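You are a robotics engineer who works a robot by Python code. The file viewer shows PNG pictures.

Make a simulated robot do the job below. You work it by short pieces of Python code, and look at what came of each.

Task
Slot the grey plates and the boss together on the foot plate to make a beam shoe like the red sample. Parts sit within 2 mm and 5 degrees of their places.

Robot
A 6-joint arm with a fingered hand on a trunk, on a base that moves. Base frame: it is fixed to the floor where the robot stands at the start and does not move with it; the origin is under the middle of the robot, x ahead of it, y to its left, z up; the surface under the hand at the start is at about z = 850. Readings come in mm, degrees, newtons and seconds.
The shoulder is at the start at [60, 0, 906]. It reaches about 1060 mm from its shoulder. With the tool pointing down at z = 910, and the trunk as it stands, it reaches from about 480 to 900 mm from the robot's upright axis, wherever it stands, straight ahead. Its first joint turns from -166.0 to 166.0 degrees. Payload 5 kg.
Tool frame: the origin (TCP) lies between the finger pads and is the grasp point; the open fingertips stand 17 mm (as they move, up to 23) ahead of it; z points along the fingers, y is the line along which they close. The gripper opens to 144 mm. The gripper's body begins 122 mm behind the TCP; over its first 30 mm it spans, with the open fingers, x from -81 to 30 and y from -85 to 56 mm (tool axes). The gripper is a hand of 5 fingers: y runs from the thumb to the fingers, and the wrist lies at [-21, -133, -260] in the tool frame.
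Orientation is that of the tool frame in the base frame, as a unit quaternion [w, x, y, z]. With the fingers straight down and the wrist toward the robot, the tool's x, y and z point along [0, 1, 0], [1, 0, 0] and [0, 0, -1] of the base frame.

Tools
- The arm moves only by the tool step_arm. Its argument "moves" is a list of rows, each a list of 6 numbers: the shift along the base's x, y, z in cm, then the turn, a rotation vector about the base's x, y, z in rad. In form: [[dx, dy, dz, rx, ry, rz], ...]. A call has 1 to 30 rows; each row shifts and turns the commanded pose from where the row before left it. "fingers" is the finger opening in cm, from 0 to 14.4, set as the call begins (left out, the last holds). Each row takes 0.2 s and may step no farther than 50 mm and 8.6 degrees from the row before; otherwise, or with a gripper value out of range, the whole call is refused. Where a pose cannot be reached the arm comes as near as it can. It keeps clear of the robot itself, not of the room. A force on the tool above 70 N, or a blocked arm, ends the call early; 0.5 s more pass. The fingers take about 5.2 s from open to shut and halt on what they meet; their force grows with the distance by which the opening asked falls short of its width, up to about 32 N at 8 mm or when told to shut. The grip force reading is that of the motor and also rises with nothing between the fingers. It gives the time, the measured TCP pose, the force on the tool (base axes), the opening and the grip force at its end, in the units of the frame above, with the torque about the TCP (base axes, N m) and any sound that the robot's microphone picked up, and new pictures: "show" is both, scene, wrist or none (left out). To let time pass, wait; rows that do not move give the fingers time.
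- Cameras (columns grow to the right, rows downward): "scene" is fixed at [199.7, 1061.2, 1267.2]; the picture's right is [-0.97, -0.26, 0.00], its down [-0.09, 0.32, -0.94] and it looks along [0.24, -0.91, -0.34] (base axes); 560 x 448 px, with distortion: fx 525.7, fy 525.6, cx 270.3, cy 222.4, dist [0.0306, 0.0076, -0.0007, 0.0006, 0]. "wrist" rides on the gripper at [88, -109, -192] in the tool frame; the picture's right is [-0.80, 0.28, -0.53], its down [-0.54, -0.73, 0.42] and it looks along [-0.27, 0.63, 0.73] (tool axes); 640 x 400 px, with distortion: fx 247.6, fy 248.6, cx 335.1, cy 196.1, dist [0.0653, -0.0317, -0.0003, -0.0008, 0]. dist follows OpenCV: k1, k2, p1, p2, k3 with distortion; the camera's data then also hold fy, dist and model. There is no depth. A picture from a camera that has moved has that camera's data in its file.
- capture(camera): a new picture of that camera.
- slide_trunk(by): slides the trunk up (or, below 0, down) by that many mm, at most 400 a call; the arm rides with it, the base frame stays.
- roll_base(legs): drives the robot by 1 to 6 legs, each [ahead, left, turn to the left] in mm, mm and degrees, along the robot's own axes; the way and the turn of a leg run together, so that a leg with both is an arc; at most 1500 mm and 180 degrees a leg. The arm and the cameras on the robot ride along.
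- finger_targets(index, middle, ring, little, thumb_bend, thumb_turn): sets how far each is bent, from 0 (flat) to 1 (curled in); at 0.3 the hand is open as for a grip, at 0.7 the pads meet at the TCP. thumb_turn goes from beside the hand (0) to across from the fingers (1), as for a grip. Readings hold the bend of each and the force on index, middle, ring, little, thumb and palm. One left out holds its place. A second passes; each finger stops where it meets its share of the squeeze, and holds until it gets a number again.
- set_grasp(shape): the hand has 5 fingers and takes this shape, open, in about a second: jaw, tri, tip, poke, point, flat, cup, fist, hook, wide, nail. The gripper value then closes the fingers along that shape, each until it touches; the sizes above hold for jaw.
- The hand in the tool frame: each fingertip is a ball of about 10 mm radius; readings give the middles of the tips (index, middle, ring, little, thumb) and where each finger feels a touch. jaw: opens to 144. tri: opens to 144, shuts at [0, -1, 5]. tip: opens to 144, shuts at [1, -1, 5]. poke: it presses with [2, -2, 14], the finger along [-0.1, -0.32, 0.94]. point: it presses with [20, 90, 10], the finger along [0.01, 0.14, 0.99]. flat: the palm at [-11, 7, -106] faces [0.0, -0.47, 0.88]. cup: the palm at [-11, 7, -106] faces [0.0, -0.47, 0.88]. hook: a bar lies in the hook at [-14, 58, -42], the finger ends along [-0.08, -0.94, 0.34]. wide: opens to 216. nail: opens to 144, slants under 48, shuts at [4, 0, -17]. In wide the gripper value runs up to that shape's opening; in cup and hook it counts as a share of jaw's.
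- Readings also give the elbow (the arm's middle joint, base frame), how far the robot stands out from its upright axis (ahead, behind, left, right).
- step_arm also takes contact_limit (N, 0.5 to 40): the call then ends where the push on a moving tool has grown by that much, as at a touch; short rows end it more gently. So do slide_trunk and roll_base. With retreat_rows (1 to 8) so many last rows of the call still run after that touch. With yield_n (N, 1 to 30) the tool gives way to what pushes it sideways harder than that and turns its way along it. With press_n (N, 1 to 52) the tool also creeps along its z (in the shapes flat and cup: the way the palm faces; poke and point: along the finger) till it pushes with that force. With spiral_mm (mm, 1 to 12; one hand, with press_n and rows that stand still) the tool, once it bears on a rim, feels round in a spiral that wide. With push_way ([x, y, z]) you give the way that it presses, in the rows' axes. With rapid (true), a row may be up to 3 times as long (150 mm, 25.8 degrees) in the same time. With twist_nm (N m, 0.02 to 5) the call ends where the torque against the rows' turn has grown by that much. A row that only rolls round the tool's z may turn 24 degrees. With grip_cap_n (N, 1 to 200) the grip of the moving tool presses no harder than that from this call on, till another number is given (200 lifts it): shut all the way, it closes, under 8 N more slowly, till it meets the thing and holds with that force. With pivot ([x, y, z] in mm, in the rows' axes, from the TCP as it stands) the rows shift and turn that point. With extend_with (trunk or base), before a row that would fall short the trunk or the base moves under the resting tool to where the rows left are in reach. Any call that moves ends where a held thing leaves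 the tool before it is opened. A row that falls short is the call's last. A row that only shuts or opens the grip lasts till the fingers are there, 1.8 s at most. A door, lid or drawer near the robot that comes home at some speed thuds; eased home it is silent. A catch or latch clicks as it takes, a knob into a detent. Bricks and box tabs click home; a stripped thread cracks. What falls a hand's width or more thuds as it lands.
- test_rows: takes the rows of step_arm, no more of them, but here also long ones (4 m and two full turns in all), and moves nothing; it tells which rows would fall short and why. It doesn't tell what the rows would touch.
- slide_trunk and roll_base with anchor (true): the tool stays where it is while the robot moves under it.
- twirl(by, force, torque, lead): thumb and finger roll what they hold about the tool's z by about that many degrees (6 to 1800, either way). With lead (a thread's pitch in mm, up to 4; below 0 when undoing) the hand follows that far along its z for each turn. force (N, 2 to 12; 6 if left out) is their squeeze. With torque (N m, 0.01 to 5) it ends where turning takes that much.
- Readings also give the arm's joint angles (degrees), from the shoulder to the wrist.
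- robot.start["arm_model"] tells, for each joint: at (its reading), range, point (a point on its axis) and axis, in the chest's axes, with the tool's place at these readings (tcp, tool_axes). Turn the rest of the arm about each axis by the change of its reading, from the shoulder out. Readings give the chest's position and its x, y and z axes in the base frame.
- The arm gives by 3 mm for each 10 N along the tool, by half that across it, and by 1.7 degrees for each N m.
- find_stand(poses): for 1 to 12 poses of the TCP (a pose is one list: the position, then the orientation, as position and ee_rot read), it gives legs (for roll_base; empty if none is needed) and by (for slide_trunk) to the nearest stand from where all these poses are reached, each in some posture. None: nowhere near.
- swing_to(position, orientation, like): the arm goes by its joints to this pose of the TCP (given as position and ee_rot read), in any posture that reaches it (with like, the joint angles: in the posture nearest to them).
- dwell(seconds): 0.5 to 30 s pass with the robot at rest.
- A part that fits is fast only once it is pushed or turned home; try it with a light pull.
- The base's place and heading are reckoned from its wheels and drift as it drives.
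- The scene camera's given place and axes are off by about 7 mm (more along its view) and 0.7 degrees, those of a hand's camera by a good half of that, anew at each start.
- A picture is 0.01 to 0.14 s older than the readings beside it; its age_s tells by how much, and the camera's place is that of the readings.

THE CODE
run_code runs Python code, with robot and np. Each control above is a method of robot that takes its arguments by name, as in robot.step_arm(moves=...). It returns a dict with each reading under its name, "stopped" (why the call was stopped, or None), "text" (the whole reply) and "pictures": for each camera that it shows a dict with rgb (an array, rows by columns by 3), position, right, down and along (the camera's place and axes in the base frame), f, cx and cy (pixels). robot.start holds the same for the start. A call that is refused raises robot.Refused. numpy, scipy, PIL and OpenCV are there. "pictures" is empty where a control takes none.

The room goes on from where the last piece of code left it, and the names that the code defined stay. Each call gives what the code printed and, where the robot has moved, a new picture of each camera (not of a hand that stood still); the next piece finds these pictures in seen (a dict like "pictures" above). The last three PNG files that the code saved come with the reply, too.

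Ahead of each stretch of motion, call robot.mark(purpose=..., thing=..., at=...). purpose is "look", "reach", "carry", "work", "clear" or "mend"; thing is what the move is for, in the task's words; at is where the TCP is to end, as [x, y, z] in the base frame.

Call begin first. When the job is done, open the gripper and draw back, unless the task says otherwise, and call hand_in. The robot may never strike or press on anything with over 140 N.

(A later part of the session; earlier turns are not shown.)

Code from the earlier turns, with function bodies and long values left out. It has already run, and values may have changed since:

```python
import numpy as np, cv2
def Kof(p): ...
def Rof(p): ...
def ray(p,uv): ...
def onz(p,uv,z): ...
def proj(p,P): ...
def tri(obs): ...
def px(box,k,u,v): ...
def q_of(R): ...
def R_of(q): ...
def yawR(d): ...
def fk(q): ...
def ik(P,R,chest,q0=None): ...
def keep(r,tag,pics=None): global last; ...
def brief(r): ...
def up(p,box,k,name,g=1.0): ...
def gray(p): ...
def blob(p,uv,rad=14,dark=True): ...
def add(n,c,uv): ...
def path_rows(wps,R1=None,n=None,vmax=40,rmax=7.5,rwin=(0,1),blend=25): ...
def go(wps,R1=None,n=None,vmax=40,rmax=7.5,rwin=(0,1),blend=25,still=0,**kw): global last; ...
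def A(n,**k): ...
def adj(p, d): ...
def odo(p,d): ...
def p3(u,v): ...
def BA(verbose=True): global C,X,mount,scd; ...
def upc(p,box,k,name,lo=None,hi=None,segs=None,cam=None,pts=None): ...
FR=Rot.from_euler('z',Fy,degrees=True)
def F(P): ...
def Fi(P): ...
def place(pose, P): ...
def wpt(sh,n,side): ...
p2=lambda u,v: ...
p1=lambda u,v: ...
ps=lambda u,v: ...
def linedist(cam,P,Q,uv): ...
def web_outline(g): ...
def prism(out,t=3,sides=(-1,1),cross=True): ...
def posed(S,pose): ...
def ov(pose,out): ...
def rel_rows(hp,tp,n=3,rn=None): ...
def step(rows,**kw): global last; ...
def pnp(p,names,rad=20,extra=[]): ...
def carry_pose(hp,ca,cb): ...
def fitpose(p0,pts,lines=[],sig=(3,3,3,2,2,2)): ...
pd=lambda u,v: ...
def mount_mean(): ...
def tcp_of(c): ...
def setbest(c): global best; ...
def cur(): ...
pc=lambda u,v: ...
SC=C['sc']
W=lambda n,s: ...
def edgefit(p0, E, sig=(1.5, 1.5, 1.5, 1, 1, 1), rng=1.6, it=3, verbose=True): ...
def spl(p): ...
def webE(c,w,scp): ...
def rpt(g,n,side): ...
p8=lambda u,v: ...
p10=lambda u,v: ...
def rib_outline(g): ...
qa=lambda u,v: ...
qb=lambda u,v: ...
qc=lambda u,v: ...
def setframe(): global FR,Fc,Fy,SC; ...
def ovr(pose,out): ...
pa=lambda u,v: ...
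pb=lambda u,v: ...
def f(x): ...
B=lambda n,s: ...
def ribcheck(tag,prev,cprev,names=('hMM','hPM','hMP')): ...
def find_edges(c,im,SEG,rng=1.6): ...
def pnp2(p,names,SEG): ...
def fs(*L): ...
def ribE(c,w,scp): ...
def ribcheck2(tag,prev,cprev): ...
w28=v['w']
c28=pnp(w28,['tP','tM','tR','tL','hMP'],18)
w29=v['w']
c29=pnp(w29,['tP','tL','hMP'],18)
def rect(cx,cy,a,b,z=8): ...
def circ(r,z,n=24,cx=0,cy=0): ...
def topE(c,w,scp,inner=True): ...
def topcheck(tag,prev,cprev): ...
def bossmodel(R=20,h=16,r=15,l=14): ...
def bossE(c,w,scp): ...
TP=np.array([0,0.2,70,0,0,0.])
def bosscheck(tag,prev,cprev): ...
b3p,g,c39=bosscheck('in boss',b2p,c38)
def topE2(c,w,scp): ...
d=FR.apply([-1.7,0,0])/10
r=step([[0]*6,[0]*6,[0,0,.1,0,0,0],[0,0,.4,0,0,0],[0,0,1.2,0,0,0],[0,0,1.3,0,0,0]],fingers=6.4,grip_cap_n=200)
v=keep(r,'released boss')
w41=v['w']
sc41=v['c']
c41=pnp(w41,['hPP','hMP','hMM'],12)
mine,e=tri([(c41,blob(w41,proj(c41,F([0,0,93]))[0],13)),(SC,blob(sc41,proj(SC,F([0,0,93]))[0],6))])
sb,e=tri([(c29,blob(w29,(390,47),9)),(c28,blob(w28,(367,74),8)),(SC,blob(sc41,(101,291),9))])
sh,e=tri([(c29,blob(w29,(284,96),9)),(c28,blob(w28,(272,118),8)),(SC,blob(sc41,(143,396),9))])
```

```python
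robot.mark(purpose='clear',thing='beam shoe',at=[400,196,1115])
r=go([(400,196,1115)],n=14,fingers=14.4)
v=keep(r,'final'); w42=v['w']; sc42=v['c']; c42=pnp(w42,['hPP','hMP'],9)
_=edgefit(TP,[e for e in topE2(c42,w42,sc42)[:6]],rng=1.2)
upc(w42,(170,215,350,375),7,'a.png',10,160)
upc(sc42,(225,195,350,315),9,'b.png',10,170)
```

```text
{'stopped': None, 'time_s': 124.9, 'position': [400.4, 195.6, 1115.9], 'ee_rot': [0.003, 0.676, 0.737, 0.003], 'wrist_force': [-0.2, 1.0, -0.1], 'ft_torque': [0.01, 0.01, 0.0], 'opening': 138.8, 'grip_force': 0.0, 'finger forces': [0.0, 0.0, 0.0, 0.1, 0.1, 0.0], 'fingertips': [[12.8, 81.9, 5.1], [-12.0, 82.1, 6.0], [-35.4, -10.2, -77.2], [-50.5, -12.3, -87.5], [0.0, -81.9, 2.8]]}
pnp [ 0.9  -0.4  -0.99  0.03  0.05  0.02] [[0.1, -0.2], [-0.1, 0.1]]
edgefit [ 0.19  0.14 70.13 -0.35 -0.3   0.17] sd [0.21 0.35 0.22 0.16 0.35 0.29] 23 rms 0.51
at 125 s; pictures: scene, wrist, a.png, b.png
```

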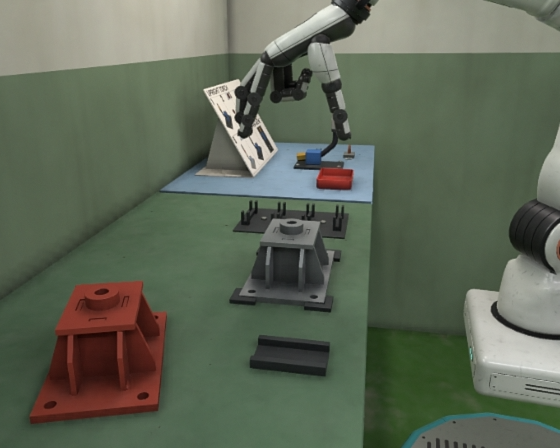

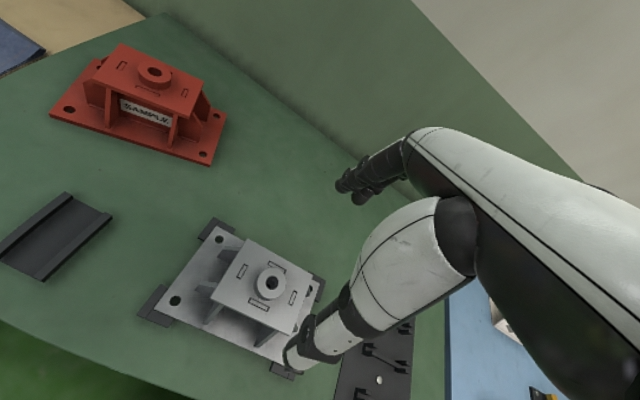

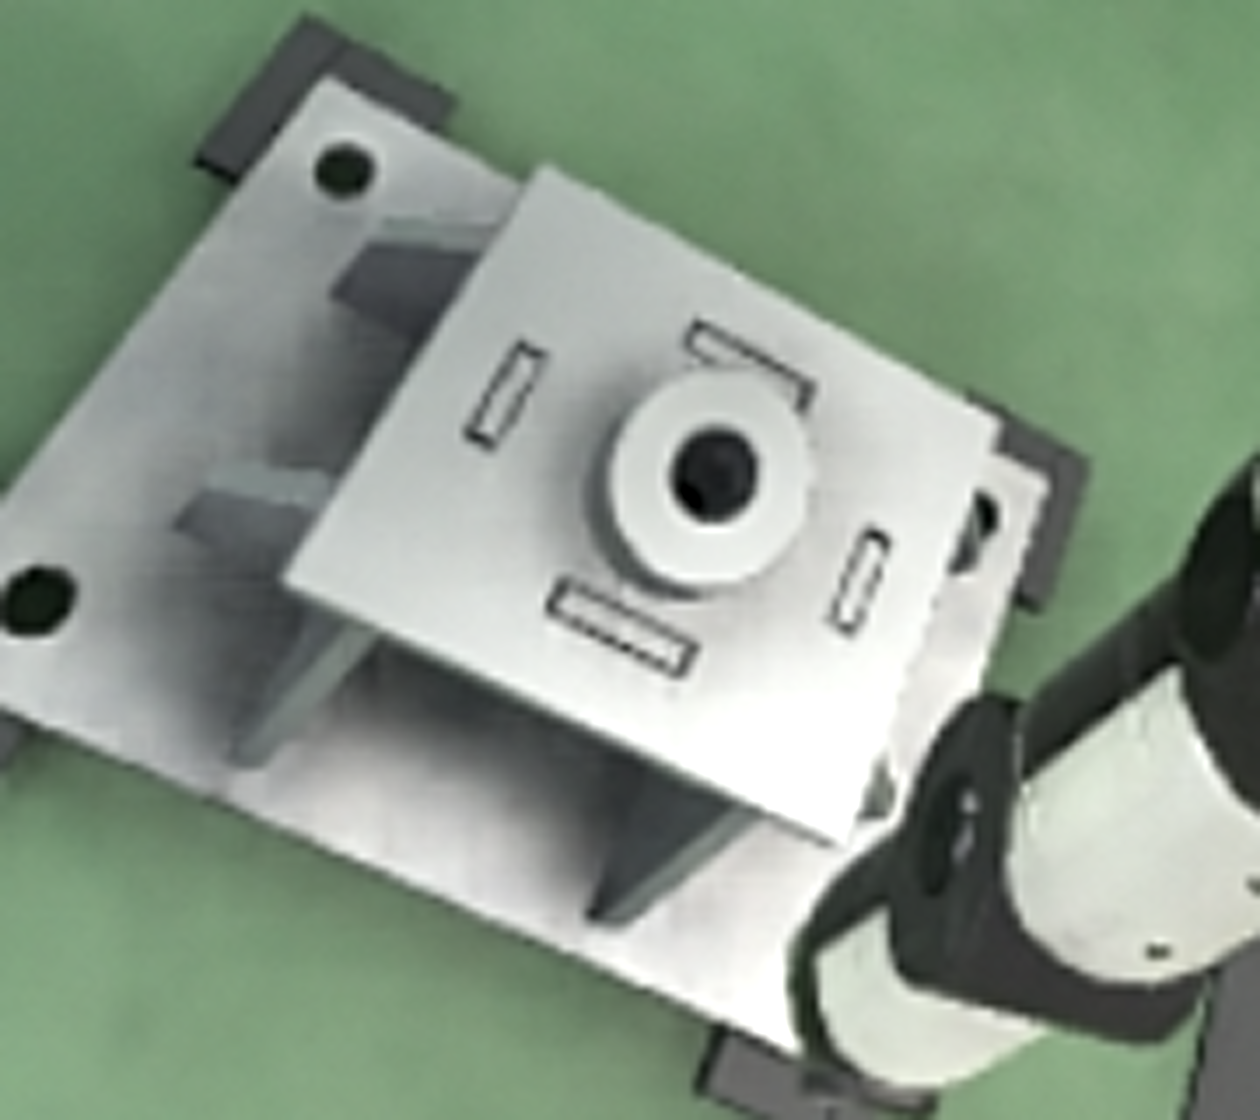

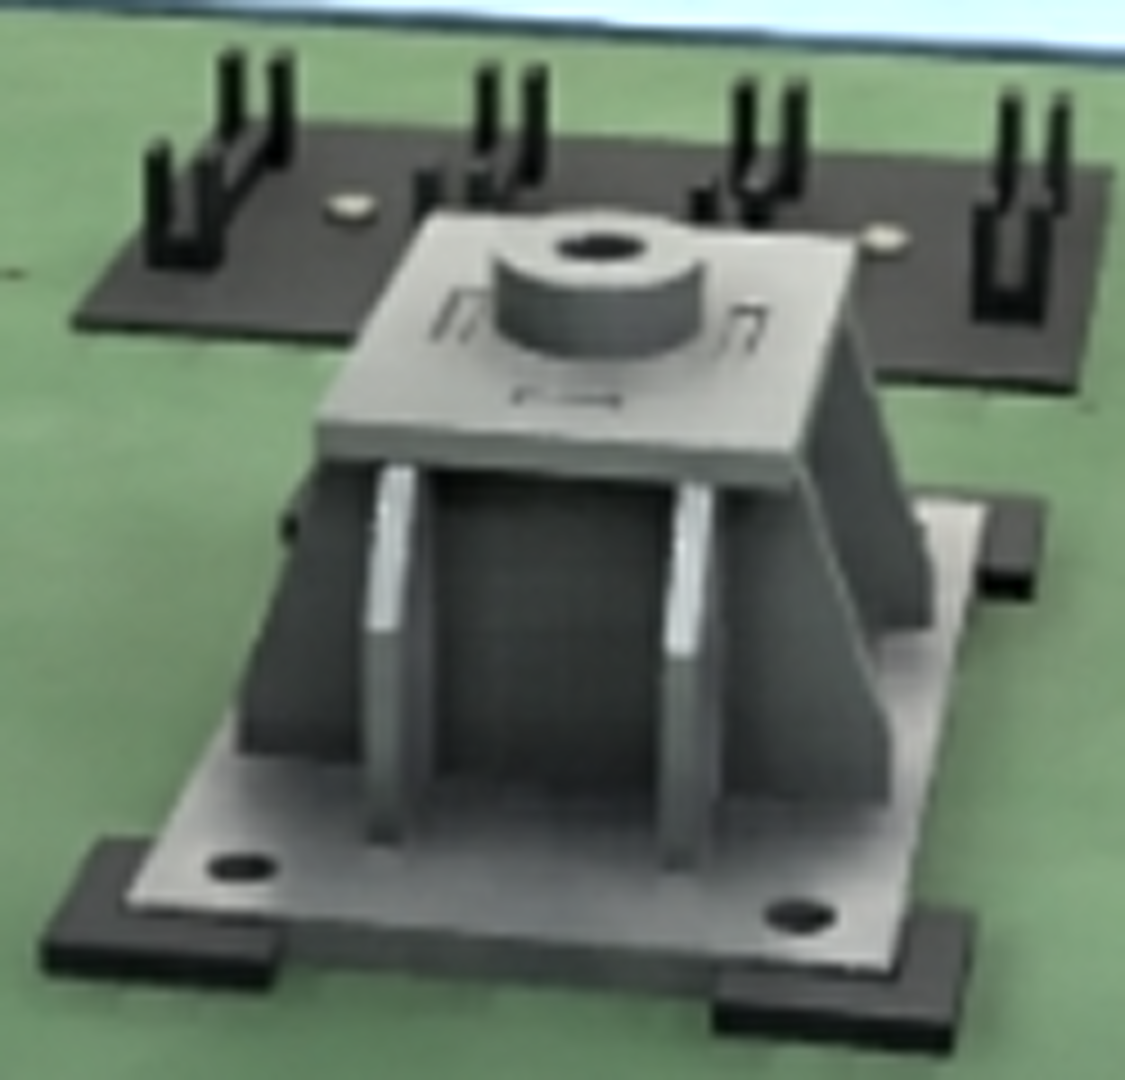

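Request:
hand_in()

```text
Handed in.
```

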